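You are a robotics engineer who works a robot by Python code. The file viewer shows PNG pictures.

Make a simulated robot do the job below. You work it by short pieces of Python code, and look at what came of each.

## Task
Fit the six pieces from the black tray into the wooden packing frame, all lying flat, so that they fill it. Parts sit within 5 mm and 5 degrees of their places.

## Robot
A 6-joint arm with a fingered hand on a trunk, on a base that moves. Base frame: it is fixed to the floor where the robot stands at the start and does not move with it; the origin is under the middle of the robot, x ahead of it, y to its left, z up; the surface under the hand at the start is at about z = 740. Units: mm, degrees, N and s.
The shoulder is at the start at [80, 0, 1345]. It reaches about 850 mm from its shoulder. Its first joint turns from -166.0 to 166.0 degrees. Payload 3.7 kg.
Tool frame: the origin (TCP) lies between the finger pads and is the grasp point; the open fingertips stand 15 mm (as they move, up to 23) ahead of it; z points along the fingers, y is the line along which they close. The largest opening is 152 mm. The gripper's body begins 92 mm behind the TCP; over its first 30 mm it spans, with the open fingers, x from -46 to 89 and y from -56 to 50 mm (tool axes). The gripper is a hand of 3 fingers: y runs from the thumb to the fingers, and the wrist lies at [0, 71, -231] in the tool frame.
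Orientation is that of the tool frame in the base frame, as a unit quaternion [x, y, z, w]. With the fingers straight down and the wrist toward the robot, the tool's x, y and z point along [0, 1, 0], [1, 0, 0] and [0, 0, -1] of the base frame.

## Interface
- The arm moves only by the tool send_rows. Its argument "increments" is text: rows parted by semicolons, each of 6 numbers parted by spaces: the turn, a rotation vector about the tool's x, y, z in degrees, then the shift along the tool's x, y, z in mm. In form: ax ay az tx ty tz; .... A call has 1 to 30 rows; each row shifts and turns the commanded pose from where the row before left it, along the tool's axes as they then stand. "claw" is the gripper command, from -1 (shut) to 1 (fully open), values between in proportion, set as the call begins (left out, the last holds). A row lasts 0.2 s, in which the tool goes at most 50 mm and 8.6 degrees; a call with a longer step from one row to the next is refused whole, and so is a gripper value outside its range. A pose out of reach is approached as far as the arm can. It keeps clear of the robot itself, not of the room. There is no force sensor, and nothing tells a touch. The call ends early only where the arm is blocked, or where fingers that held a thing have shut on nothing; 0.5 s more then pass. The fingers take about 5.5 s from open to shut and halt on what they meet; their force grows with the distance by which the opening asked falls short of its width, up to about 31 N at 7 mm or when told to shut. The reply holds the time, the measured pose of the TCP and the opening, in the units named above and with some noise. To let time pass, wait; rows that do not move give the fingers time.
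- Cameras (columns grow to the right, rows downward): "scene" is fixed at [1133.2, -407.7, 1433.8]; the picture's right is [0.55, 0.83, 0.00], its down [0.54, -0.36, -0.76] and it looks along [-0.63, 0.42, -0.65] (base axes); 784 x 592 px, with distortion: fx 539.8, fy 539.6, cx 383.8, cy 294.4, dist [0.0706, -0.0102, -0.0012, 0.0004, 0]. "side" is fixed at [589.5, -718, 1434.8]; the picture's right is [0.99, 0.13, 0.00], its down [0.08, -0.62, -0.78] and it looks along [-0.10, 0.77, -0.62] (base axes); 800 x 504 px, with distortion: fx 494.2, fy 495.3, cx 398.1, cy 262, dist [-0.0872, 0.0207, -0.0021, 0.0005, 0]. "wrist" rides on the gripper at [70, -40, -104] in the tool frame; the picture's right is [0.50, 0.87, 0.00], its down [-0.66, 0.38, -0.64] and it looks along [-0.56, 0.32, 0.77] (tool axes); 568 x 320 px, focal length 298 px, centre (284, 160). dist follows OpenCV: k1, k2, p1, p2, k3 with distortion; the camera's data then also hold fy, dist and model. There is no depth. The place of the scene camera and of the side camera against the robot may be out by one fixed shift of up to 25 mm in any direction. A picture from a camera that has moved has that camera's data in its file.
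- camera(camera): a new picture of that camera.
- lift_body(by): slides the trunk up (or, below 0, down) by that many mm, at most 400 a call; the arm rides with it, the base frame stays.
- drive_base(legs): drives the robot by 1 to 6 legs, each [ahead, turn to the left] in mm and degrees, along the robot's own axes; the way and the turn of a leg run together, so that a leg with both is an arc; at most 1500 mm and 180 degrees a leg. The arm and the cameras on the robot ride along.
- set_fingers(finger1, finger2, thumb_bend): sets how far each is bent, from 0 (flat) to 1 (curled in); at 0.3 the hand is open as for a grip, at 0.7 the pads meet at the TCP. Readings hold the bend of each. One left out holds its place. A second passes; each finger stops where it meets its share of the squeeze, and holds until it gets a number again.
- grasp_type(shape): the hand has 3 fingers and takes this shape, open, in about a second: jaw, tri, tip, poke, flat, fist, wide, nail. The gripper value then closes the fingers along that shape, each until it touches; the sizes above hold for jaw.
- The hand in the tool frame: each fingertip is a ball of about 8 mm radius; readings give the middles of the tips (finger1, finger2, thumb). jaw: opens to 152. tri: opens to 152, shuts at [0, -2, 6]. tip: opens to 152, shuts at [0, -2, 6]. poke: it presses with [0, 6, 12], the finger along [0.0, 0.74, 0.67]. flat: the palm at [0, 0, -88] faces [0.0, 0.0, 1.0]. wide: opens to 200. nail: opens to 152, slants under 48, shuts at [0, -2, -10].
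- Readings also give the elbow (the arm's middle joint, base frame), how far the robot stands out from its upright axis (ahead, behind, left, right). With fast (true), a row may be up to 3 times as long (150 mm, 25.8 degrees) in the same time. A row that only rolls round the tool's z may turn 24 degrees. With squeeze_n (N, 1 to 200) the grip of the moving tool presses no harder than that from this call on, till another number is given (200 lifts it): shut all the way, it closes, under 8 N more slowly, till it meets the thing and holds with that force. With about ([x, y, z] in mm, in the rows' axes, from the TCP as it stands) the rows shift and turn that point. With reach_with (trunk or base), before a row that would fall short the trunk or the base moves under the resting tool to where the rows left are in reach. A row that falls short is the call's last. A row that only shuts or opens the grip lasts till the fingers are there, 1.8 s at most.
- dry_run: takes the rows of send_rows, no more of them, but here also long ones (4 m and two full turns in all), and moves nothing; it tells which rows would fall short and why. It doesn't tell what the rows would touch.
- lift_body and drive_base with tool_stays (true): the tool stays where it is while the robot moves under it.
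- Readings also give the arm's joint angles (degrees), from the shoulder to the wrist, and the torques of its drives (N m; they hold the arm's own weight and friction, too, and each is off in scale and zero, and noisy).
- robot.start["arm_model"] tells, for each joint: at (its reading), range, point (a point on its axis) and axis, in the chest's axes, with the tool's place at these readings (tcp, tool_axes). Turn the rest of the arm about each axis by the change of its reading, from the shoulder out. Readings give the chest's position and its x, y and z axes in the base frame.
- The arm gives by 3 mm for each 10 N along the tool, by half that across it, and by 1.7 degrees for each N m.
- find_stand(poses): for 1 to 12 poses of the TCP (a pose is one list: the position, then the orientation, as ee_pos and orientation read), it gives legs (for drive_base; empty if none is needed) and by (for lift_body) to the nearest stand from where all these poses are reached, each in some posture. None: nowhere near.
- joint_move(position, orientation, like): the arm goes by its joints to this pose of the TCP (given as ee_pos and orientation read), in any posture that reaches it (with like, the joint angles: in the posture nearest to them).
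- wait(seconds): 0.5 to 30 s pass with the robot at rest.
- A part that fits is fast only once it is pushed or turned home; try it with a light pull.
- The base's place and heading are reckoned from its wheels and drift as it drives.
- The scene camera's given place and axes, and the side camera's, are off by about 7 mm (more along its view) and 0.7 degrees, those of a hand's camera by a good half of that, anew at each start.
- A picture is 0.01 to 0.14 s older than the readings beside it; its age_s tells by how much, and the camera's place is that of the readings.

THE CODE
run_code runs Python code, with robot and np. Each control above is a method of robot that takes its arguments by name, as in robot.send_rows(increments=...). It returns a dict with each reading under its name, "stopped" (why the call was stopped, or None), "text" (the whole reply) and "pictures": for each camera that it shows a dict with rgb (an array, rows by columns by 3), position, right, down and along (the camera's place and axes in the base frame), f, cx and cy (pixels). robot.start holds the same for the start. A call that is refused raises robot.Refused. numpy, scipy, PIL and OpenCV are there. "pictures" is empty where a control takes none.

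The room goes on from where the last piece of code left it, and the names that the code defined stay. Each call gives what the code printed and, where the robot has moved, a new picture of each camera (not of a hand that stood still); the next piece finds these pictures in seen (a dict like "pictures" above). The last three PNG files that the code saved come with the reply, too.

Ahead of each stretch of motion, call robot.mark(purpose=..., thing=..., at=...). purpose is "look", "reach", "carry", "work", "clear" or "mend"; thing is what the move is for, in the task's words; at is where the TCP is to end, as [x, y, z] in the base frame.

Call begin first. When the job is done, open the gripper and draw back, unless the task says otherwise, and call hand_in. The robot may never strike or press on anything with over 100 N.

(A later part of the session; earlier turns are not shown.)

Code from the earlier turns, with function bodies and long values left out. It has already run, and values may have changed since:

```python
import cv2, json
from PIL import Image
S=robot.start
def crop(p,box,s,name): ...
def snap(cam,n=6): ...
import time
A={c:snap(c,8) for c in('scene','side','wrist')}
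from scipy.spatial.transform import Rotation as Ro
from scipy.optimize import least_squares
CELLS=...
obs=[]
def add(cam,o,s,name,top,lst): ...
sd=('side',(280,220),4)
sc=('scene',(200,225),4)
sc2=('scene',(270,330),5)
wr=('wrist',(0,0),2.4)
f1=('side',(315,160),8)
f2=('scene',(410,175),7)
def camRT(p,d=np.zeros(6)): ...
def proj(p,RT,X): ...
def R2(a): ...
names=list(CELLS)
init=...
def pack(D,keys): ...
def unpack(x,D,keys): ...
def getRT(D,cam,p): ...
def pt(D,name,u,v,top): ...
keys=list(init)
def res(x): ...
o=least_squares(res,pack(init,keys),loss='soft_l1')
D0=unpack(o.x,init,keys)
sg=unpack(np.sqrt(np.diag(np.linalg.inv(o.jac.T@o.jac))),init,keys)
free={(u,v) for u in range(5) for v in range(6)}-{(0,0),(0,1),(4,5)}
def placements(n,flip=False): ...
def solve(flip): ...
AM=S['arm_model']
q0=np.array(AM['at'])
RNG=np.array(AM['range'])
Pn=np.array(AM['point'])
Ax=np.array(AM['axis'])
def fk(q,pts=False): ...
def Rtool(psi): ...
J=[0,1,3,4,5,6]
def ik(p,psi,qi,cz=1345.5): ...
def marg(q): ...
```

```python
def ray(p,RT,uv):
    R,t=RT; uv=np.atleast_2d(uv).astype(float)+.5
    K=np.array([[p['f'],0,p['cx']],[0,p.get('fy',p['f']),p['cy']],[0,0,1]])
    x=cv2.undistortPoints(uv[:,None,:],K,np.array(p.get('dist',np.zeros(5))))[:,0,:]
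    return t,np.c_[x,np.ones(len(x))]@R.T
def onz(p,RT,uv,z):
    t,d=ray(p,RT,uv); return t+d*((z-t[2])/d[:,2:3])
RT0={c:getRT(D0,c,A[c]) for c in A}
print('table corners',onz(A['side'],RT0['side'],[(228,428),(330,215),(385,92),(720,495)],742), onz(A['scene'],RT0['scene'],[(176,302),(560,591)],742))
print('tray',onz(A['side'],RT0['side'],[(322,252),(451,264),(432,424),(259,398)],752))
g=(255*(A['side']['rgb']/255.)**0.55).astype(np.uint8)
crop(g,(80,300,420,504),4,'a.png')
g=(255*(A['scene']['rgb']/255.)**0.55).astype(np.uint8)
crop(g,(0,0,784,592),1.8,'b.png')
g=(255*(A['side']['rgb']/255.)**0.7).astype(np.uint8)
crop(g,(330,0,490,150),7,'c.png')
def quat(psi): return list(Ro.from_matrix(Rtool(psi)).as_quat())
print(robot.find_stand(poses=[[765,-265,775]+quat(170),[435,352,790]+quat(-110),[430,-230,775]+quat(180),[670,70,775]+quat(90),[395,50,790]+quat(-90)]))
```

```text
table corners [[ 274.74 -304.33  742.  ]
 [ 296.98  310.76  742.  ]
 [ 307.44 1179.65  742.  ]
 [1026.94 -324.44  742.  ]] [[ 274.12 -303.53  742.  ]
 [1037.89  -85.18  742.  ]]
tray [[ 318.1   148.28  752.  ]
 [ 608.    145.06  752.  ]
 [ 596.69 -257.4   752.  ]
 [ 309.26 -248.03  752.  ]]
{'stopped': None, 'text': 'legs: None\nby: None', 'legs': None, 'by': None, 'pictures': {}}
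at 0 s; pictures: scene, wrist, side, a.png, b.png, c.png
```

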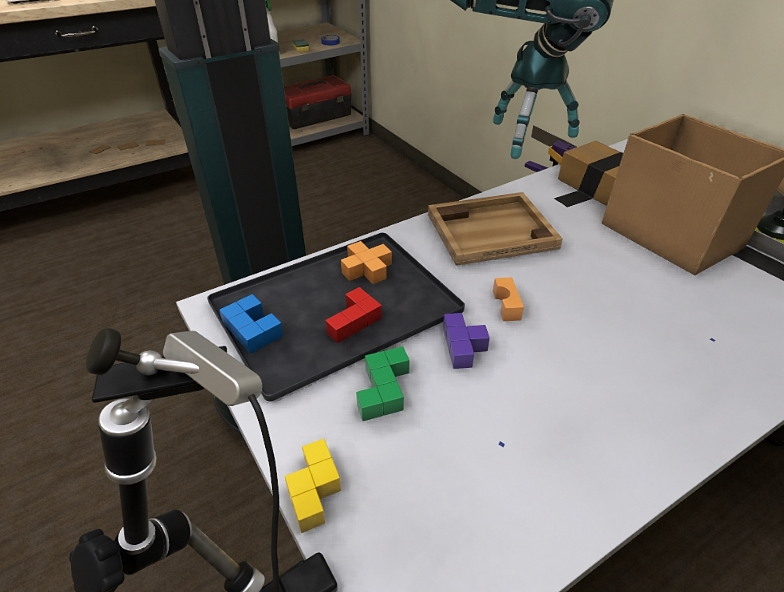

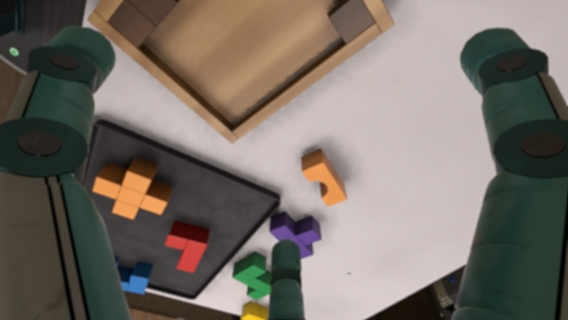

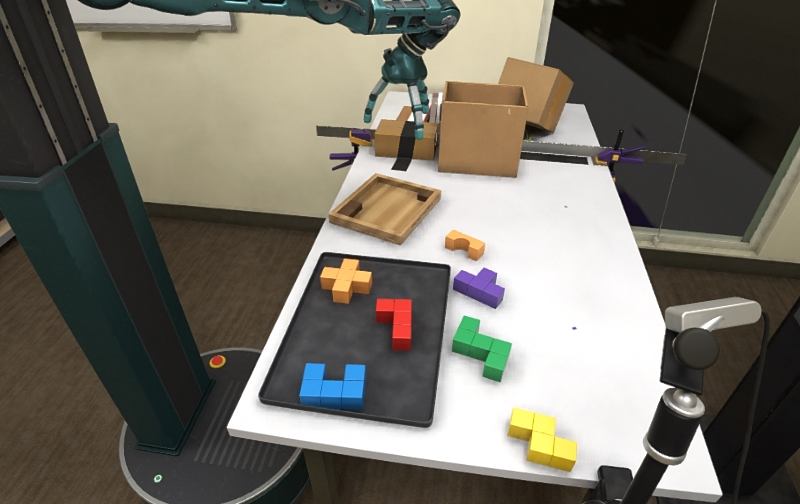

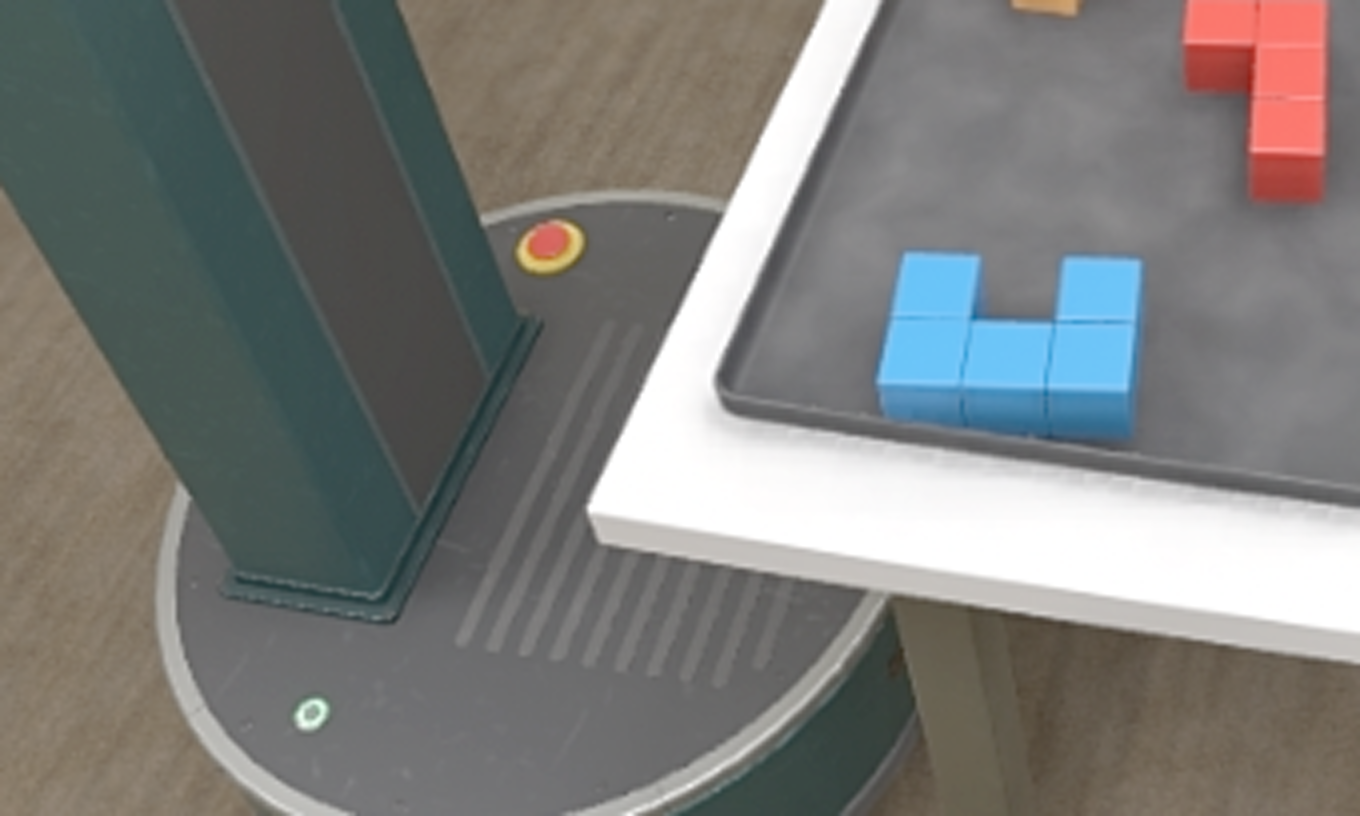

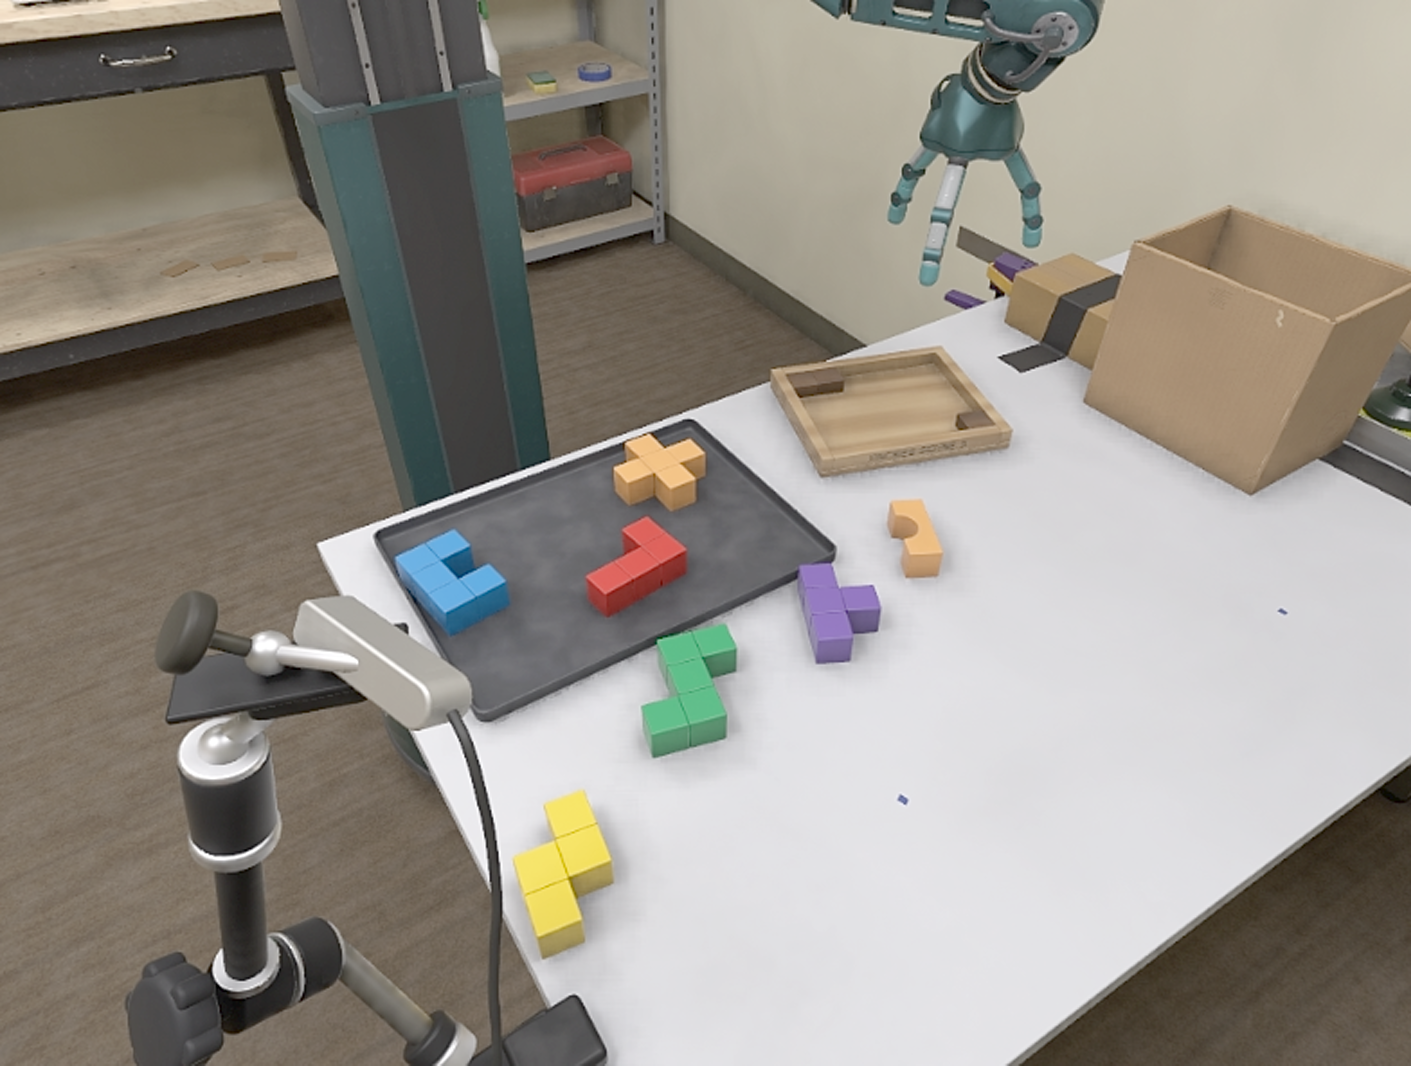

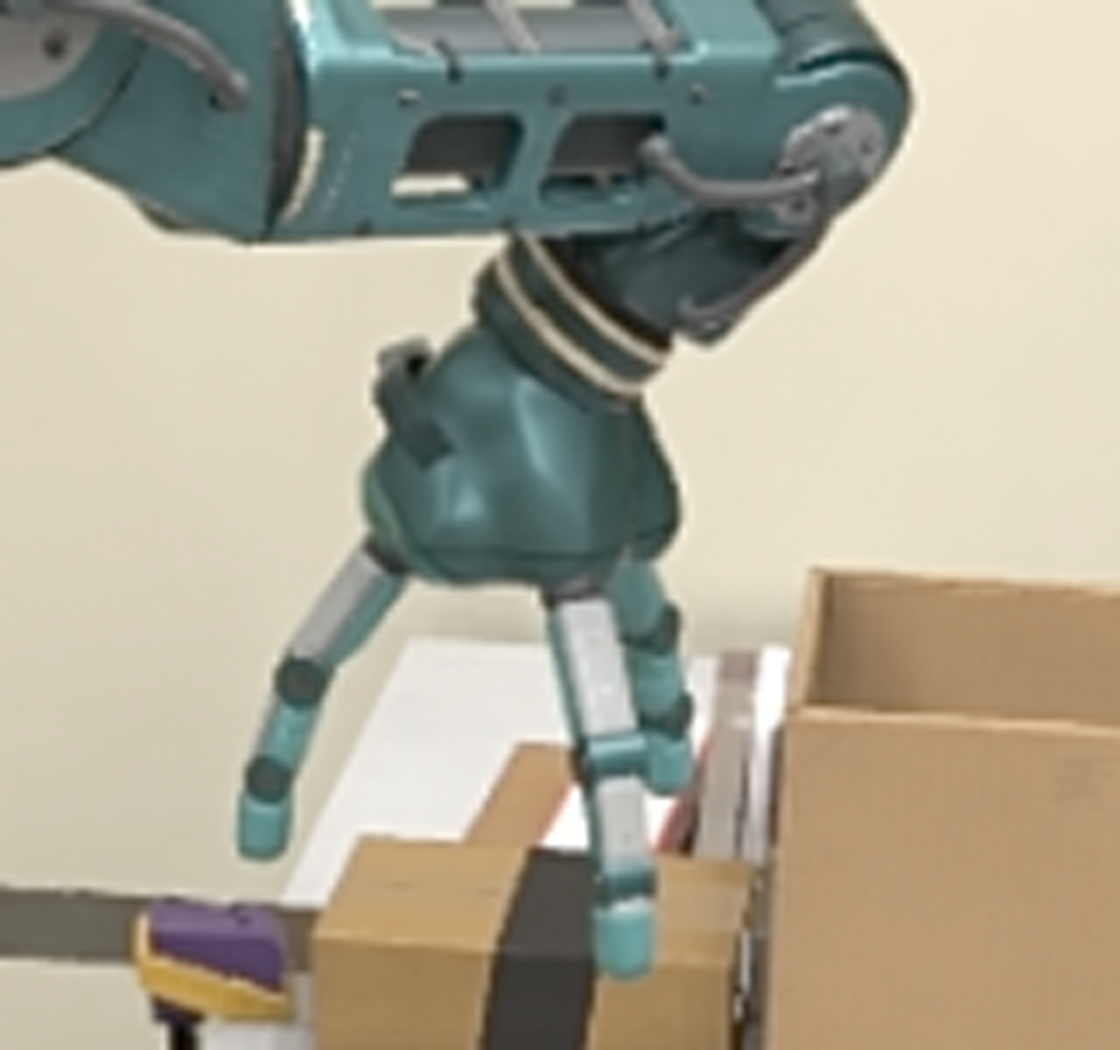

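```python
def tri(a,b):
    t1,d1=ray(A['scene'],RT0['scene'],a); t2,d2=ray(A['side'],RT0['side'],b)
    s=np.linalg.lstsq(np.c_[d1[0],-d2[0]],t2-t1,rcond=None)[0]
    p1=t1+s[0]*d1[0]; p2=t2+s[1]*d2[0]; return (p1+p2)/2,np.linalg.norm(p1-p2)
print('stand ball',tri((124,412),(684,403)),'clamp',tri((305,575),(614,480)),'cam',tri((212,365),(712,313)))
print('box',tri((629,136),(444,100)),tri((739,176),(527,106)),tri((603,222),(438,169)))
print('tips',tri((497,118),(367,118)),tri((516,152),(419,134)),tri((573,132),(424,109)))
for z in (200,240,280): print('base rim',z,onz(A['side'],RT0['side'],[(119,450),(140,497),(250,504),(280,476),(302,449),(240,347),(205,353),(127,421)],z)[:,:2].round().tolist())
# leg: vertical planes through the leg's edges
for a in [(303,450),(312,502),(321,452),(329,502),(330,455),(338,502)]:
    t,d=ray(A['side'],RT0['side'],a); d=d[0]
    print(a,[(t+d*(y-t[1])/d[1]).round().tolist() for y in(-280,-250,-220,-190)])

def outline(cells):
    cs=set(cells); E={}
    for u,v in cells:
        if (u,v-1) not in cs: E[(u,v)]=(u+1,v)
        if (u+1,v) not in cs: E[(u+1,v)]=(u+1,v+1)
        if (u,v+1) not in cs: E[(u+1,v+1)]=(u,v+1)
        if (u-1,v) not in cs: E[(u,v+1)]=(u,v)
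    p=min(E); L=[p]
    while E[L[-1]]!=p: L.append(E[L[-1]])
    L=np.array(L,float); V=[];N=[]
    for i in range(len(L)):
        a=L[i]-L[i-1]; b=L[(i+1)%len(L)]-L[i]
        if abs(a@b)<.5: V.append(L[i]); N.append(np.array([-a[1],a[0]])+np.array([-b[1],b[0]]))
    return np.array(V),np.array(N)
OUT={n:outline(CELLS[n]) for n in names}
def piece_geo(n,D):
    c,e,h=D['c'][0],D['e'][0],D['h'][0]
    V=OUT[n][0]*c+OUT[n][1]*e; m=len(V); Vn=np.roll(V,-1,0); z=np.zeros((m,1))
    # local z=0 is the top face
    E=np.concatenate([np.stack([np.c_[V,z],np.c_[Vn,z]],1),np.stack([np.c_[V,z-h],np.c_[Vn,z-h]],1),np.stack([np.c_[V,z],np.c_[V,z-h]],1)])
    return E
def piece_boxes(n,D):
    c,e,h=D['c'][0],D['e'][0],D['h'][0]; cs=set(CELLS[n]); B=[]
    for u,v in cs:
        if (u+1,v) in cs: B.append([[u*c+e,v*c+e,-h],[(u+2)*c-e,(v+1)*c-e,0]])
        if (u,v+1) in cs: B.append([[u*c+e,v*c+e,-h],[(u+1)*c-e,(v+2)*c-e,0]])
    return np.array(B)
def frame_geo(D):
    W,L,w,H=D['Fd']; fl,fh,a1,b1,a2,b2=D['Ff']; E=[]
    def rect(x,y,z):
        P=[(-x,-y,z),(x,-y,z),(x,y,z),(-x,y,z)]; return [(P[i],P[(i+1)%4]) for i in range(4)]
    x,y=W/2,L/2
    E+=rect(x+w,y+w,H)+rect(x,y,H)+rect(x+w,y+w,0)+rect(x,y,fl)
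    E+=[((sx*(x+w),sy*(y+w),0),(sx*(x+w),sy*(y+w),H)) for sx in(-1,1) for sy in(-1,1)]
    for z in (fh,fl):
        E+=[((-x+a1,-y,z),(-x+a1,-y+b1,z)),((-x+a1,-y+b1,z),(-x,-y+b1,z)),((x-a2,y,z),(x-a2,y-b2,z)),((x-a2,y-b2,z),(x,y-b2,z))]
    E+=[((-x+a1,-y+b1,fl),(-x+a1,-y+b1,fh)),((x-a2,y-b2,fl),(x-a2,y-b2,fh))]
    return np.array(E,float)
def frame_boxes(D):
    W,L,w,H=D['Fd']; fl,fh,a1,b1,a2,b2=D['Ff']; x,y=W/2,L/2
    return np.array([[[-x-w,-y-w,0],[x+w,y+w,fl]],[[-x-w,-y-w,0],[-x,y+w,H]],[[x,-y-w,0],[x+w,y+w,H]],[[-x-w,-y-w,0],[x+w,-y,H]],[[-x-w,y,0],[x+w,y+w,H]],
      [[-x-1,-y-1,0],[-x+a1,-y+b1,fh]],[[x-a2,y-b2,0],[x+1,y+1,fh]]],float)
def Rz(a): R=np.eye(3); R[:2,:2]=R2(a); return R
CAM_P=np.array([70,-40,-104.])
CAM_R=Rtool(0).T@camRT(A['wrist'])[0]
print(CAM_R.T.round(4).tolist())
```

```text
stand ball (array([ 811.85, -422.38, 1082.11]), np.float64(3.8667001299945443)) clamp (array([ 864.86, -327.7 ,  762.5 ]), np.float64(2.4572592157474995)) cam (array([ 843.85, -352.73, 1124.8 ]), np.float64(0.1361295763740104))
box (array([557.44, 567.99, 952.15]), np.float64(6.711637382970389)) (array([772.18, 569.58, 953.79]), np.float64(1.7985393485453105)) (array([552.5 , 579.1 , 744.07]), np.float64(4.271732145619135))
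tips (array([387.86, 373.95, 977.27]), np.float64(0.6130258651414682)) (array([515.23, 304.22, 976.66]), np.float64(0.7485493801855676)) (array([513.56, 453.08, 973.41]), np.float64(1.568440716903895))
base rim 200 [[-251.0, -113.0], [-125.0, -228.0], [163.0, -198.0], [216.0, -114.0], [252.0, -29.0], [-50.0, 298.0], [-155.0, 256.0], [-277.0, -23.0]]
base rim 240 [[-223.0, -132.0], [-102.0, -243.0], [177.0, -215.0], [228.0, -133.0], [263.0, -51.0], [-29.0, 266.0], [-131.0, 225.0], [-249.0, -45.0]]
base rim 280 [[-196.0, -151.0], [-78.0, -258.0], [191.0, -231.0], [240.0, -152.0], [274.0, -73.0], [-8.0, 234.0], [-107.0, 194.0], [-221.0, -67.0]]
(303, 450) [[382.0, -280.0, 661.0], [367.0, -250.0, 605.0], [351.0, -220.0, 549.0], [336.0, -190.0, 494.0]]
(312, 502) [[374.0, -280.0, 458.0], [359.0, -250.0, 388.0], [343.0, -220.0, 318.0], [327.0, -190.0, 248.0]]
(321, 452) [[414.0, -280.0, 662.0], [401.0, -250.0, 607.0], [388.0, -220.0, 551.0], [375.0, -190.0, 495.0]]
(329, 502) [[410.0, -280.0, 470.0], [397.0, -250.0, 400.0], [384.0, -220.0, 331.0], [371.0, -190.0, 261.0]]
(330, 455) [[429.0, -280.0, 656.0], [417.0, -250.0, 600.0], [405.0, -220.0, 544.0], [393.0, -190.0, 488.0]]
(338, 502) [[429.0, -280.0, 476.0], [417.0, -250.0, 406.0], [405.0, -220.0, 337.0], [393.0, -190.0, 268.0]]
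[[0.4995, 0.8663, -0.0012], [-0.663, 0.3814, -0.6442], [-0.5577, 0.3226, 0.7648]]
at 0 s; pictures: none, as the robot has not moved
```

```python
from scipy.ndimage import map_coordinates, gaussian_filter1d
# an image record: dict(p=picture, cam=name, objs=[keys], tips=fingertips, tool=(R,t), key=per-picture pose error key)
def tool_of(pw):
    R,t=camRT(pw); Rt=R@CAM_R.T; return Rt,t-Rt@CAM_P
def toolRT(D,im):
    R,t=im['tool']
    if im.get('key') in D:
        d=D[im['key']]; R=Ro.from_rotvec(np.radians(d[3:])).as_matrix()@R; t=t+d[:3]
    if im.get('base') in D:
        d=D[im['base']]; Q=Rz(d[2]); R=Q@R; t=Q@t+[d[0],d[1],0]
    return R,t
def imRT(D,im):
    if im['cam']!='wrist': return getRT(D,im['cam'],im['p'])
    R,t=toolRT(D,im); d=np.array(D['wrist'])
    return R@CAM_R@Ro.from_rotvec(np.radians(d[3:])).as_matrix(), t+R@(CAM_P+CAM_R@d[:3])
def objRT(D,k,im=None):
    v=D[k]
    if k[0]=='F': return Rz(v[2]),np.array([v[0],v[1],D['zt'][0]])
    if k[1:2]=='h':   # held: pose in the tool frame (x,y,yaw,z,tilt,tilt), given as if the tool had heading 90
        R,t=toolRT(D,im); Q=R@Rtool(90).T
        return Q@Ro.from_rotvec(np.radians([v[4],v[5],0])).as_matrix()@Rz(v[2]), t+Q@(Ro.from_rotvec(np.radians([v[4],v[5],0])).as_matrix()@[v[0],v[1],0]+[0,0,v[3]])
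    z=D['zt'][0]+D['h'][0]+(D['Ff'][0] if k[1:2]=='f' else D['tray'][0] if k[0] in 'XLU' else 0)
    return Rz(v[2]),np.array([v[0],v[1],z])
def geo(D,k): return frame_geo(D) if k[0]=='F' else piece_geo(k[0],D)
def boxes(D,k): return frame_boxes(D) if k[0]=='F' else piece_boxes(k[0],D)
def raybox(D,im,o,d):
    best=np.full(len(d),np.inf); fid=np.full(len(d),-1)
    for j,k in enumerate(im['objs']):
        R,t=objRT(D,k,im); ol=(o-t)@R; dl=d@R+1e-12
        for b in boxes(D,k):
            t1=(b[0]-ol)/dl; t2=(b[1]-ol)/dl; lo=np.minimum(t1,t2); tn=lo.max(1); tf=np.maximum(t1,t2).min(1)
            hit=(tn<tf)&(tn>0)&(tn<best-1e-6); ax=lo.argmax(1)
            pl=np.round(ol[ax]+tn*dl[np.arange(len(d)),ax]).astype(int)+300
            best[hit]=tn[hit]; fid[hit]=(j*10000+ax*1000+pl)[hit]
    return best,fid
def handmask(im):
    if 'mask' in im: return im['mask']
    hsv=cv2.cvtColor(cv2.GaussianBlur(im['p']['rgb'],(0,0),.8),cv2.COLOR_RGB2HSV)
    m=((hsv[...,0]>=74)&(hsv[...,0]<=98)&(hsv[...,1]>50)).astype(np.uint8)
    m=cv2.morphologyEx(m,cv2.MORPH_OPEN,np.ones((3,3),np.uint8))
    m=cv2.dilate(m,cv2.getStructuringElement(cv2.MORPH_ELLIPSE,(9,9)))
    for poly in im.get('excl',[]): cv2.fillPoly(m,[np.array(poly,np.int32)],1)
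    im['mask']=m; return m
def measure(D,im,rng=2.5,step=3.):
    p=im['p']; RT=imRT(D,im); H,W=p['rgb'].shape[:2]; I=p.get('rgbf',p['rgb']).astype(np.float32); M=[]; mask=handmask(im)
    for k in im['objs']:
        if k in im.get('skip',()): continue
        E=geo(D,k); R,t=objRT(D,k,im); Ew=E@R.T+t; ei=[];ss=[]
        for i,e in enumerate(Ew):
            dist=np.linalg.norm(e.mean(0)-RT[1]); dr=(e.mean(0)-RT[1])/dist
            n=int(np.linalg.norm(np.cross(e[1]-e[0],dr))*p['f']/dist/step)
            if n>=1: ei+=[i]*n; ss+=list((np.arange(n)+.5)/n)
        if not ei: continue
        ei=np.array(ei); ss=np.array(ss); X=Ew[ei,0]+ss[:,None]*(Ew[ei,1]-Ew[ei,0])
        ok=((X-RT[1])@RT[0])[:,2]>30; ei,ss,X=ei[ok],ss[ok],X[ok]
        if not len(X): continue
        uv=proj(p,RT,X); tg=proj(p,RT,X+.002*(Ew[ei,1]-Ew[ei,0]))-uv; tg/=np.linalg.norm(tg,axis=1)[:,None]; nr=np.c_[-tg[:,1],tg[:,0]]
        ok=(uv[:,0]>5)&(uv[:,0]<W-6)&(uv[:,1]>5)&(uv[:,1]<H-6); ei,ss,X,uv,tg,nr=[a[ok] for a in(ei,ss,X,uv,tg,nr)]
        if not len(X): continue
        ok=mask[uv[:,1].round().astype(int),uv[:,0].round().astype(int)]==0
        dep=((X-RT[1])@RT[0])[:,2]; F={}
        cl=2.8 if im['cam']=='wrist' else 1.9
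        for a,b in[(.15,0),(-.15,0),(cl,1.5),(cl,-1.5),(-cl,1.5),(-cl,-1.5)]:
            o,d=ray(p,RT,uv+a*nr+b*tg); F[a,b]=raybox(D,im,o,d)
        ok&=(np.minimum(F[.15,0][0],F[-.15,0][0])>dep-2.5)&(F[.15,0][1]!=F[-.15,0][1])
        for s in(1,-1):
            for b in(1.5,-1.5): ok&=F[s*cl,b][1]==F[s*.15,0][1]
        ei,ss,X,uv,tg,nr=[a[ok] for a in(ei,ss,X,uv,tg,nr)]
        if not len(X): continue
        o=np.arange(-rng-2,rng+2.01,.25)
        Q=uv[:,None,None,:]+o[None,:,None,None]*nr[:,None,None,:]+np.array([-1,-.5,0,.5,1])[None,None,:,None]*tg[:,None,None,:]
        pr=np.stack([map_coordinates(I[...,c],[Q[...,1],Q[...,0]],order=1,mode='nearest').mean(2) for c in range(3)],-1)
        g=np.linalg.norm(gaussian_filter1d(pr,2.4,axis=1,order=1,mode='nearest'),axis=2)*4
        gi=g[:,8:-8]; j=gi.argmax(1); ok=(j>0)&(j<gi.shape[1]-1); j=j+8; a=np.arange(len(j))
        y0,y1,y2=g[a,j-1],g[a,j],g[a,j+1]; off=o[j]+.25*.5*(y0-y2)/(y0-2*y1+y2-1e-9)
        ok&=y1>5
        sig=np.sqrt(.2**2+(2.5/y1.clip(1))**2)
        if ok.any(): M.append(dict(k=k,ei=ei[ok],s=ss[ok],uv=(uv+off[:,None]*nr)[ok],n=nr[ok],sig=sig[ok]))
    im['M']=M
def imres(D,im):
    RT=imRT(D,im); r=[]
    for m in im['M']:
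        E=geo(D,m['k']); R,t=objRT(D,m['k'],im)
        X=(E[m['ei'],0]+m['s'][:,None]*(E[m['ei'],1]-E[m['ei'],0]))@R.T+t
        r.append(((proj(im['p'],RT,X)-m['uv'])*m['n']).sum(1)/m['sig'])
    return np.concatenate(r) if r else np.zeros(0)
PRI={'scene':(0,[4,4,7,.5,.5,.5]),'side':(0,[4,4,7,.5,.5,.5]),'wrist':(0,[2.5,2.5,4,.4,.4,.4]),'shift':(0,14),'zt':(740,5)}
SHAPE=('c','e','h','zt','tray','Fd','Ff')
def fit(D,ims,keys,rngs=(2.5,1.5,1.2),verbose=True,pri={}):
    D={k:np.array(v,float) for k,v in D.items()}; x0=pack(D,keys); own=[k for k in keys for _ in D[k]]
    P=dict(PRI); P.update(pri)
    mu=np.concatenate([np.broadcast_to(P[k][0],len(D[k])) if k in P else D[k] for k in keys]).astype(float)
    sp=np.concatenate([np.broadcast_to(P[k][1],len(D[k])) if k in P else np.full(len(D[k]),20.) for k in keys]).astype(float)
    x=x0.copy()
    for rg in rngs:
        D=unpack(x,D,keys)
        for im in ims: measure(D,im,rg)
        for it in range(3):
            D=unpack(x,D,keys); Hs=np.diag(1/sp**2); b=(x-mu)/sp**2
            for im in ims:
                r=imres(D,im)
                if not len(r): continue
                if it==0:
                    Jm=np.zeros((len(r),len(x)))
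                    for i,k in enumerate(own):
                        if k in SHAPE or k in im['objs'] or k in(im['cam'],im.get('key'),im.get('base')) or (k=='shift' and im['cam']!='wrist'):
                            xx=x.copy(); xx[i]+=1e-3; Jm[:,i]=(imres(unpack(xx,D,keys),im)-r)/1e-3
                    im['J']=Jm
                Jm=im['J']; w=im.get('w',1.)/(1+(r/max(1.5,rg))**2)
                Hs=Hs+Jm.T@(Jm*w[:,None]); b=b+Jm.T@(w*r)
            x=x-np.linalg.solve(Hs,b)
    D=unpack(x,D,keys); sg=unpack(np.sqrt(np.diag(np.linalg.inv(Hs))),D,keys)
    if verbose:
        for k in keys: print(k,D[k],'+-',sg[k])
        print([(im['cam'],len(imres(D,im)),round(float(np.median(np.abs(imres(D,im)))),2)) for im in ims if im['M']])
    return D
def show(D,im,name,box=None,s=2.5,dots=True):
    p=im['p']; H,W=p['rgb'].shape[:2]; x0,y0,x1,y1=box or(0,0,W,H); RT=imRT(D,im)
    c=cv2.resize(np.ascontiguousarray(p['rgb'][y0:y1,x0:x1]),None,fx=s,fy=s,interpolation=cv2.INTER_CUBIC)
    def put(uv,col,r):
        for u,v in (uv-[x0,y0]+.5)*s-.5:
            if 0<=u<c.shape[1]-1 and 0<=v<c.shape[0]-1: cv2.circle(c,(int(round(u)),int(round(v))),r,col,-1)
    for k in im['objs']:
        R,t=objRT(D,k,im); Ew=geo(D,k)@R.T+t
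        X=np.concatenate([np.linspace(e[0],e[1],int(np.linalg.norm(e[1]-e[0])*1.0)+2) for e in Ew])
        X=X[((X-RT[1])@RT[0])[:,2]>30]
        if not len(X): continue
        dd=np.linalg.norm(X-RT[1],axis=1); b,_=raybox(D,im,RT[1],(X-RT[1])/dd[:,None])
        if (b>dd-.5).any(): put(proj(p,RT,X[b>dd-.5]),(255,255,255),0)
    if dots:
        for m in im.get('M',[]): put(m['uv'],(255,0,255),1)
    Image.fromarray(c).save(name)
D=dict(D0); D['e']=np.array([.5]); D['Ff']=np.array([6,25,34,67,34,34.])
T0=tool_of(A['wrist'])
I0={c:dict(p=A[c],cam=c,objs=names+['F'],tool=T0) for c in A}
I0['wrist']['excl']=[[(0,170),(80,170),(135,320),(0,320)],[(268,236),(306,236),(306,320),(268,320)]]
t=time.time()
D=fit(D,list(I0.values()),['scene','side','wrist','shift','c','e','h','zt','tray']+names+['F','Fd','Ff'],rngs=(2,1.5,1.2,1.))
print(time.time()-t)
show(D,I0['scene'],'a.png',(200,180,580,540),3.5); show(D,I0['side'],'b.png',(280,160,600,480),4); show(D,I0['wrist'],'c.png')
```

```text
scene [-0.54  4.4  -1.64 -0.02 -0.45  0.38] +- [3.36 2.95 4.81 0.03 0.17 0.15]
side [-1.35 -4.24  2.29 -0.24  0.03 -0.36] +- [3.39 2.93 4.81 0.02 0.18 0.14]
wrist [ 0.02 -0.45  0.68  0.54  0.03 -0.06] +- [2.36 2.3  3.44 0.02 0.15 0.17]
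shift [ 8.3   9.36 -1.7 ] +- [5.69 6.7  4.92]
c [34.] +- [0.23]
e [0.62] +- [0.03]
h [31.9] +- [0.22]
zt [742.18] +- [3.12]
tray [3.58] +- [0.1]
X [341.14  -1.61  -1.38] +- [3.   3.49 0.24]
L [ 477.85 -115.92    5.64] +- [3.11 4.   0.24]
U [ 381.12 -256.02    5.97] +- [3.52 4.75 0.24]
T [612.71  71.65 -28.51] +- [2.89 3.25 0.24]
Z [ 609.27 -130.94  -15.67] +- [3.28 4.12 0.23]
S [ 708.23 -295.34  -10.38] +- [3.92 5.06 0.23]
F [433.68 350.18 -20.27] +- [2.5  2.72 0.23]
Fd [171.66 204.98  13.86  26.22] +- [1.17 1.4  0.1  0.2 ]
Ff [10.09 26.22 34.28 67.77 33.89 33.6 ] +- [0.14 0.29 0.33 0.7  0.25 0.27]
[('scene', 667, 0.45), ('side', 575, 0.38), ('wrist', 530, 0.61)]
1.837277889251709
at 0 s; pictures: a.png, b.png, c.png
```

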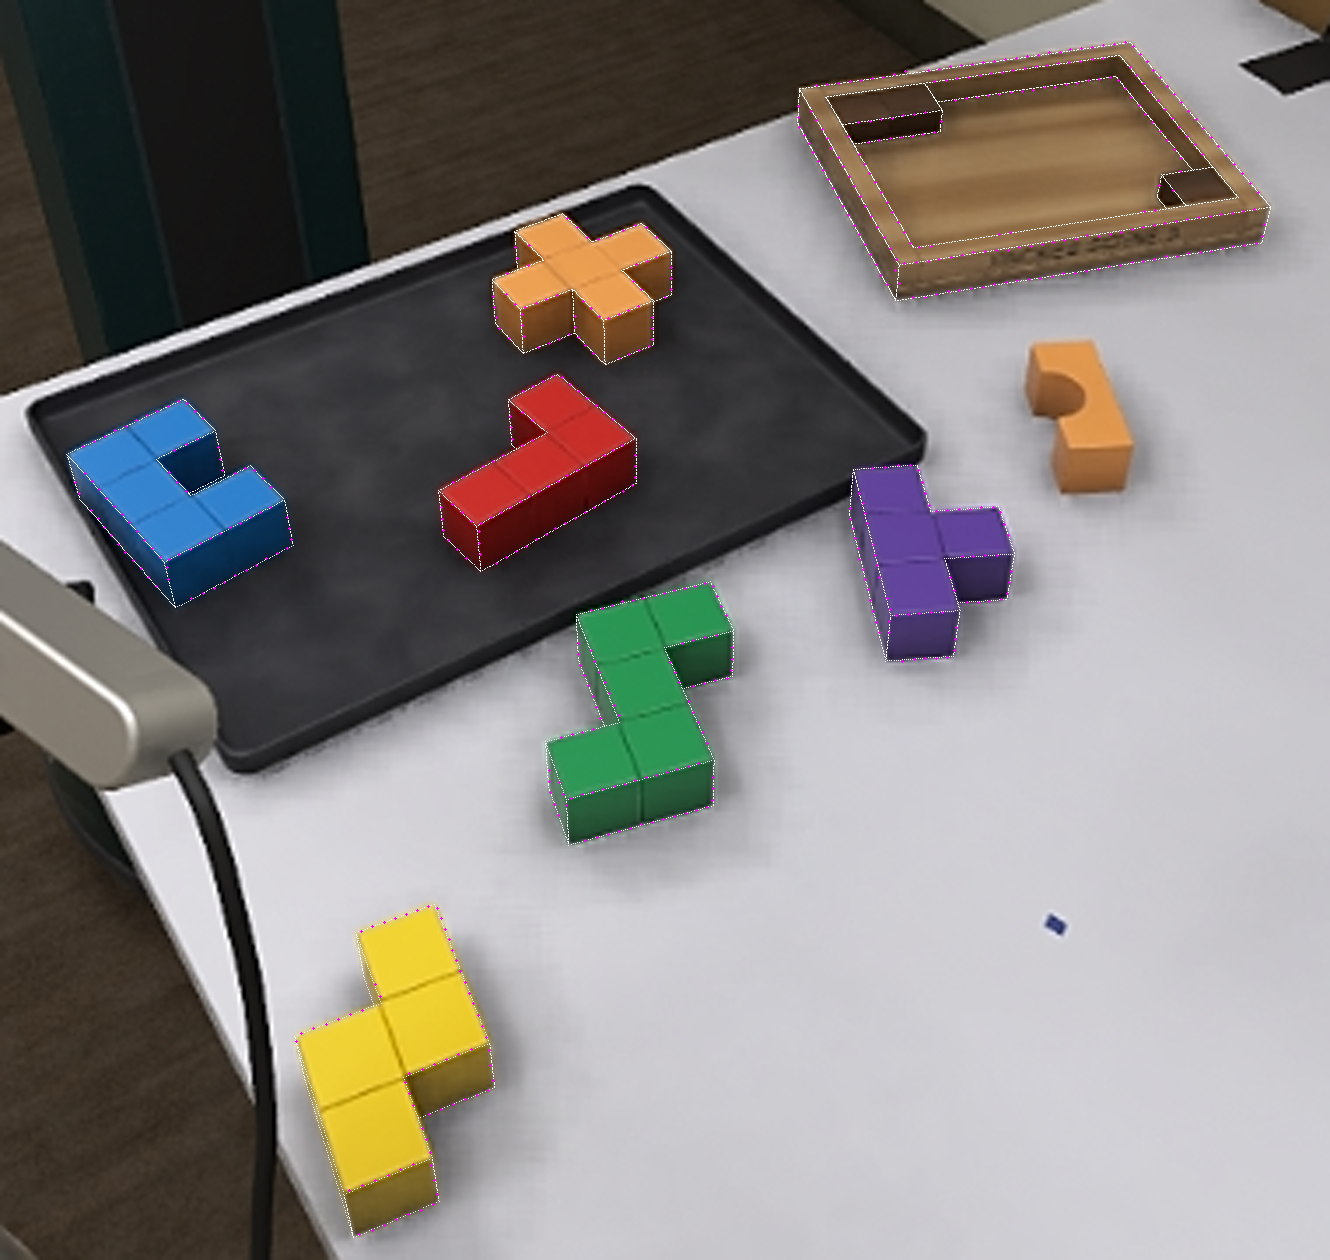

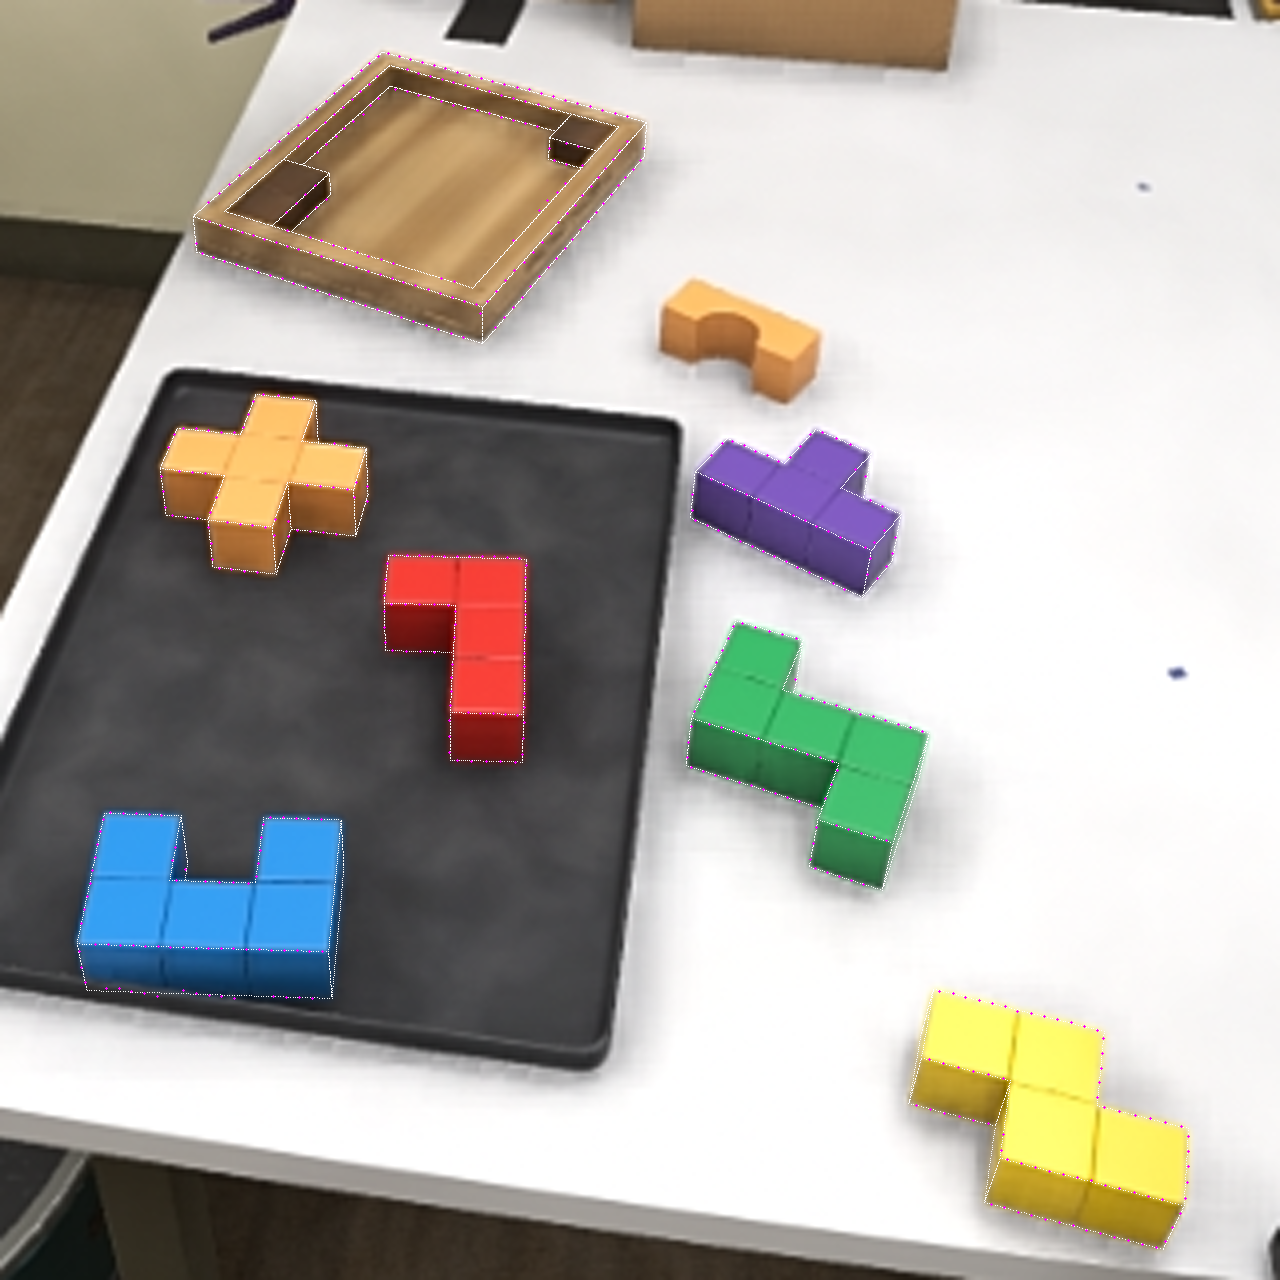

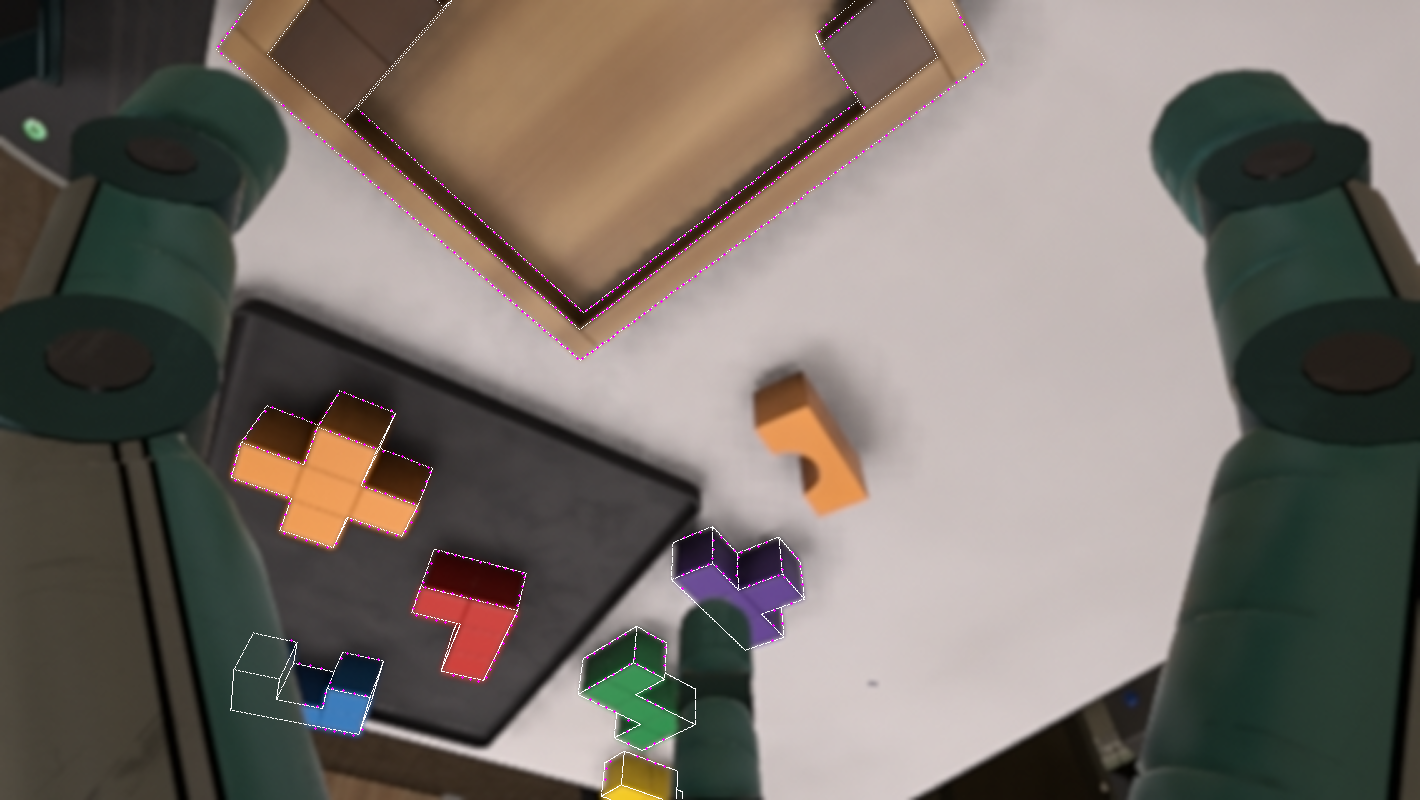

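```python
SOL={'L':(0,0,0),'Z':(0,0,2),'T':(2,3,6),'U':(0,2,0),'X':(0,2,3),'S':(1,5,1)}
def target(D,sol):
    k,a,b=sol; c=D['c'][0]; F=D['F']
    return np.r_[F[:2]+R2(F[2])@(np.array([a-2.5,b-3.])*c),F[2]+90*k]
RB=8.
def cornergrip(D,vert,dirdeg,ncell=1):
    # one tip in the inner corner at grid vertex vert (open toward dirdeg), two on the outer faces
    c,e=D['c'][0],D['e'][0]; d=R2(dirdeg)[:,0]
    r=(ncell*c-2*e+2*RB)/1.673
    return np.array(vert)*c+d*np.sqrt(2)*(RB-e)-r*d, dirdeg+180, r
def bargrip(D):
    c,e=D['c'][0],D['e'][0]; r=(c-2*e+2*RB)/1.5
    return np.array([1.5*c,e-RB+r]),90,r
OPT={'L':[(cornergrip(D,(1,2),225),(0,0,0))],'U':[(cornergrip(D,(2,1),135),(0,2,0))],'T':[(bargrip(D),(2,3,6))],
 'X':[(cornergrip(D,(1,1),225,2),(0,2,3)),(cornergrip(D,(1,2),135,2),(1,5,3)),(cornergrip(D,(2,1),315,2),(3,2,6))],
 'S':[(cornergrip(D,v,a),s) for v,a in[((1,1),225),((2,1),45)] for s in[(1,5,1),(3,3,4)]],
 'Z':[(cornergrip(D,v,a),(0,0,2)) for v,a in[((1,2),45),((2,1),225)]]}
def wrap(a): return (a+180)%360-180
L1=np.linalg.norm(Pn[3]-Pn[1]); L2=np.linalg.norm(Pn[5]-Pn[3])
def ik2(p,R,sh):
    w=np.array(p)+R@[0,70.7,-230.6]-sh; az=np.arctan2(w[1],w[0]); rho=np.hypot(w[0],w[1]); dist=np.linalg.norm(w)
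    dd=min(dist,L1+L2-.01); ln=np.arctan2(w[2],rho)
    a1=np.arccos(np.clip((dd*dd+L1*L1-L2*L2)/(2*dd*L1),-1,1)); a2=np.arccos(np.clip((dd*dd+L2*L2-L1*L1)/(2*dd*L2),-1,1))
    q2=np.degrees(ln-a1)+12.63+71.52; pit=ln+a2+np.radians(12.93-5.31); q4=np.degrees(pit)+90-q2
    h=np.array([np.cos(az),np.sin(az),0]); fa=h*np.cos(pit)+[0,0,np.sin(pit)]; la=R@[0,-.6427,.7661]; n=np.array([np.sin(az),-np.cos(az),0])
    a6=-np.cross(fa,la); a6/=np.linalg.norm(a6)
    q6=-np.degrees(np.arccos(fa@la)); q5=np.degrees(np.arctan2(np.cross(n,a6)@fa,n@a6)); x=-R[:,0]
    q7=np.degrees(np.arctan2(np.cross(a6,x)@la,a6@x))
    el=sh+L1*(h*np.cos(ln-a1)+[0,0,np.sin(ln-a1)])
    return np.array([-np.degrees(az),q2,0,q4,q5,q6,q7]),L1+L2-dist,el
print(ik2([468.5,373.7,980.9],Rtool(0),np.array([80,0,1345.5])))
def score(p,psi,sh):
    q,sl,el=ik2(p,Rtool(psi),sh); return min(marg(q),sl*1.0,(el[2]-860)/2)
def best(n,shp,shq,allo=False):
    out=[]
    for i,((g,a,r),sol) in enumerate(OPT[n]):
        Tg=target(D,sol); p=D[n][:2]+R2(D[n][2])@g; q=Tg[:2]+R2(Tg[2])@g
        for k in range(3):
            a1=wrap(D[n][2]+a+120*k); a2=wrap(Tg[2]+a+120*k)
            s1=min(score([*p,z],a1,shp) for z in(775,825)); s2=min(score([*q,z],a2,shq) for z in(784,830))
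            out.append((round(min(s1,s2)),round(s1),round(s2),i,k,round(a1),round(a2)))
    return sorted(out)[::-1] if allo else max(out)
for sx in (170,190):
  for z in (1120,1160,1200,1230,1260,1290,1320,1345):
    sh=np.array([sx,0,z]); print(sx,z,*[(n,best(n,sh,sh if n!='S' else np.array([sx,0,1270]))) for n in names])
```

```text
(array([ -39.14,   70.29,    0.  ,   16.02,   26.99, -116.62,   44.8 ]), np.float64(0.1473387867360998), array([ 338.35,  210.25, 1263.31]))
170 1120 ('X', (-35, -35, 5, 0, 2, -76, -95)) ('L', (-31, -31, -19, 0, 1, 171, 145)) ('U', (-23, -23, -20, 0, 2, -159, 175)) ('T', (-18, -18, -17, 0, 2, -59, 130)) ('Z', (-11, -4, -11, 0, 0, -151, -155)) ('S', (-6, -6, -1, 0, 1, 155, -125))
170 1160 ('X', (-21, -21, 17, 1, 2, -166, -95)) ('L', (-16, -16, -16, 0, 1, 171, 145)) ('U', (-9, -9, -7, 0, 2, -159, 175)) ('T', (-14, -14, -13, 0, 2, -59, 130)) ('Z', (2, 10, 2, 0, 0, -151, -155)) ('S', (-6, -6, -1, 0, 1, 155, -125))
170 1200 ('X', (-4, -4, 3, 0, 1, 164, 145)) ('L', (-12, -5, -12, 0, 1, 171, 145)) ('U', (0, 0, 6, 0, 2, -159, 175)) ('T', (-10, -10, -8, 0, 2, -59, 130)) ('Z', (14, 18, 14, 0, 0, -151, -155)) ('S', (-5, -5, -1, 0, 1, 155, -125))
170 1230 ('X', (1, 1, 7, 0, 1, 164, 145)) ('L', (-8, -4, -8, 0, 1, 171, 145)) ('U', (5, 5, 11, 0, 2, -159, 175)) ('T', (-6, -6, -4, 0, 2, -59, 130)) ('Z', (19, 23, 19, 0, 0, -151, -155)) ('S', (-11, -11, -1, 0, 1, 155, -125))
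170 1260 ('X', (5, 5, 11, 0, 1, 164, 145)) ('L', (-5, -4, -5, 0, 1, 171, 145)) ('U', (10, 10, 17, 0, 2, -159, 175)) ('T', (-1, -1, 0, 0, 2, -59, 130)) ('Z', (24, 28, 24, 0, 0, -151, -155)) ('S', (-22, -22, -1, 0, 1, 155, -125))
170 1290 ('X', (11, 11, 15, 0, 1, 164, 145)) ('L', (-3, -3, 0, 0, 1, 171, 145)) ('U', (15, 15, 22, 0, 2, -159, 175)) ('T', (0, 0, 5, 0, 2, -59, 130)) ('Z', (30, 33, 30, 0, 0, -151, -155)) ('S', (-35, -35, -1, 0, 1, 155, -125))
170 1320 ('X', (13, 16, 13, 0, 1, 164, 145)) ('L', (-3, -3, 4, 0, 1, 171, 145)) ('U', (20, 20, 27, 0, 2, -159, 175)) ('T', (-15, -15, -7, 0, 2, -59, 130)) ('Z', (33, 37, 33, 0, 0, -151, -155)) ('S', (-49, -49, -1, 0, 1, 155, -125))
170 1345 ('X', (0, 0, 35, 0, 2, -76, -95)) ('L', (-3, -3, 8, 0, 1, 171, 145)) ('U', (24, 24, 32, 0, 2, -159, 175)) ('T', (-28, -28, -20, 0, 2, -59, 130)) ('Z', (35, 39, 35, 0, 0, -151, -155)) ('S', (-61, -61, -1, 0, 1, 155, -125))
190 1120 ('X', (-36, -36, 1, 0, 2, -76, -95)) ('L', (-34, -34, -21, 0, 1, 171, 145)) ('U', (-25, -25, -23, 0, 2, -159, 175)) ('T', (-21, -21, -19, 0, 2, -59, 130)) ('Z', (-13, -9, -13, 0, 0, -151, -155)) ('S', (-7, -7, -3, 0, 1, 155, -125))
190 1160 ('X', (-21, -21, 14, 1, 2, -166, -95)) ('L', (-18, -18, -18, 0, 1, 171, 145)) ('U', (-11, -11, -9, 0, 2, -159, 175)) ('T', (-17, -17, -15, 0, 2, -59, 130)) ('Z', (1, 5, 1, 0, 0, -151, -155)) ('S', (-7, -7, -3, 0, 1, 155, -125))
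190 1200 ('X', (-7, -7, 0, 0, 1, 164, 145)) ('L', (-14, -5, -14, 0, 1, 171, 145)) ('U', (-2, -2, 4, 0, 2, -159, 175)) ('T', (-13, -13, -11, 0, 2, -59, 130)) ('Z', (13, 16, 13, 0, 0, -151, -155)) ('S', (-7, -7, -3, 0, 1, 155, -125))
190 1230 ('X', (-2, -2, 4, 2, 1, -106, 145)) ('L', (-10, -4, -10, 0, 1, 171, 145)) ('U', (3, 3, 9, 0, 2, -159, 175)) ('T', (-9, -9, -7, 0, 2, -59, 130)) ('Z', (18, 21, 18, 0, 0, -151, -155)) ('S', (-6, -6, -3, 0, 1, 155, -125))
190 1260 ('X', (4, 4, 8, 2, 1, -106, 145)) ('L', (-7, -4, -7, 0, 1, 171, 145)) ('U', (8, 8, 15, 0, 2, -159, 175)) ('T', (-5, -5, -3, 0, 2, -59, 130)) ('Z', (23, 26, 23, 0, 0, -151, -155)) ('S', (-6, -6, -3, 0, 1, 155, -125))
190 1290 ('X', (9, 9, 13, 2, 1, -106, 145)) ('L', (-4, -4, -3, 0, 1, 171, 145)) ('U', (13, 13, 20, 0, 2, -159, 175)) ('T', (0, 0, 2, 0, 2, -59, 130)) ('Z', (28, 31, 28, 0, 0, -151, -155)) ('S', (-19, -19, -3, 0, 1, 155, -125))
190 1320 ('X', (15, 15, 17, 2, 1, -106, 145)) ('L', (-3, -3, 2, 0, 1, 171, 145)) ('U', (18, 18, 25, 0, 2, -159, 175)) ('T', (0, 2, 0, 0, 2, -59, 130)) ('Z', (33, 36, 33, 0, 0, -151, -155)) ('S', (-33, -33, -3, 0, 1, 155, -125))
190 1345 ('X', (8, 20, 8, 2, 1, -106, 145)) ('L', (-3, -3, 5, 0, 1, 171, 145)) ('U', (22, 22, 30, 0, 2, -159, 175)) ('T', (-13, -11, -13, 0, 2, -59, 130)) ('Z', (37, 39, 37, 0, 0, -151, -155)) ('S', (-46, -46, -3, 0, 1, 155, -125))
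at 0 s; pictures: none, as the robot has not moved
```

```python
from scipy.spatial import ConvexHull
def tipcloud(tp,rho,f,ze,L=14):
    a=np.radians(np.arange(0,360,6)); P=[]
    for b in np.radians(np.linspace(0,90,10)):
        rr=rho-f+f*np.cos(b); P.append(np.c_[tp[0]+rr*np.cos(a),tp[1]+rr*np.sin(a),np.full(len(a),tp[2]+ze-f+f*np.sin(b))])
    P.append(np.c_[tp[0]+rho*np.cos(a),tp[1]+rho*np.sin(a),np.full(len(a),tp[2]+ze-L)])
    return np.concatenate(P)
def showtips(D,im,tips,half,s,shape=(8,8,8)):
    p=im['p']; RT=imRT(D,im); R,t=toolRT(D,im); out=[]
    for tp in tips:
        c0=proj(p,RT,R@np.array(tp)+t)[0].round().astype(int)-half
        big=cv2.copyMakeBorder(p['rgb'],100,100,100,100,cv2.BORDER_CONSTANT)
        c=cv2.resize((255*(big[c0[1]+100:c0[1]+100+2*half,c0[0]+100:c0[0]+100+2*half]/255.)**.7).astype(np.uint8),None,fx=s,fy=s,interpolation=cv2.INTER_CUBIC)
        uv=(proj(p,RT,tipcloud(tp,*shape)@R.T+t)-c0+.5)*s-.5
        cv2.polylines(c,[uv[ConvexHull(uv).vertices].round().astype(np.int32)],True,(255,0,0),1); out.append(c)
    return np.hstack(out)
tp0=[[72.7,42,6],[-72.7,42,6],[0,-84,6]]
Image.fromarray(np.vstack([showtips(D,I0['wrist'],tp0,60,4),showtips(D,I0['scene'],tp0,20,12),showtips(D,I0['side'],tp0,20,12)])).save('a.png')
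```

```text
at 0 s; pictures: a.png
```

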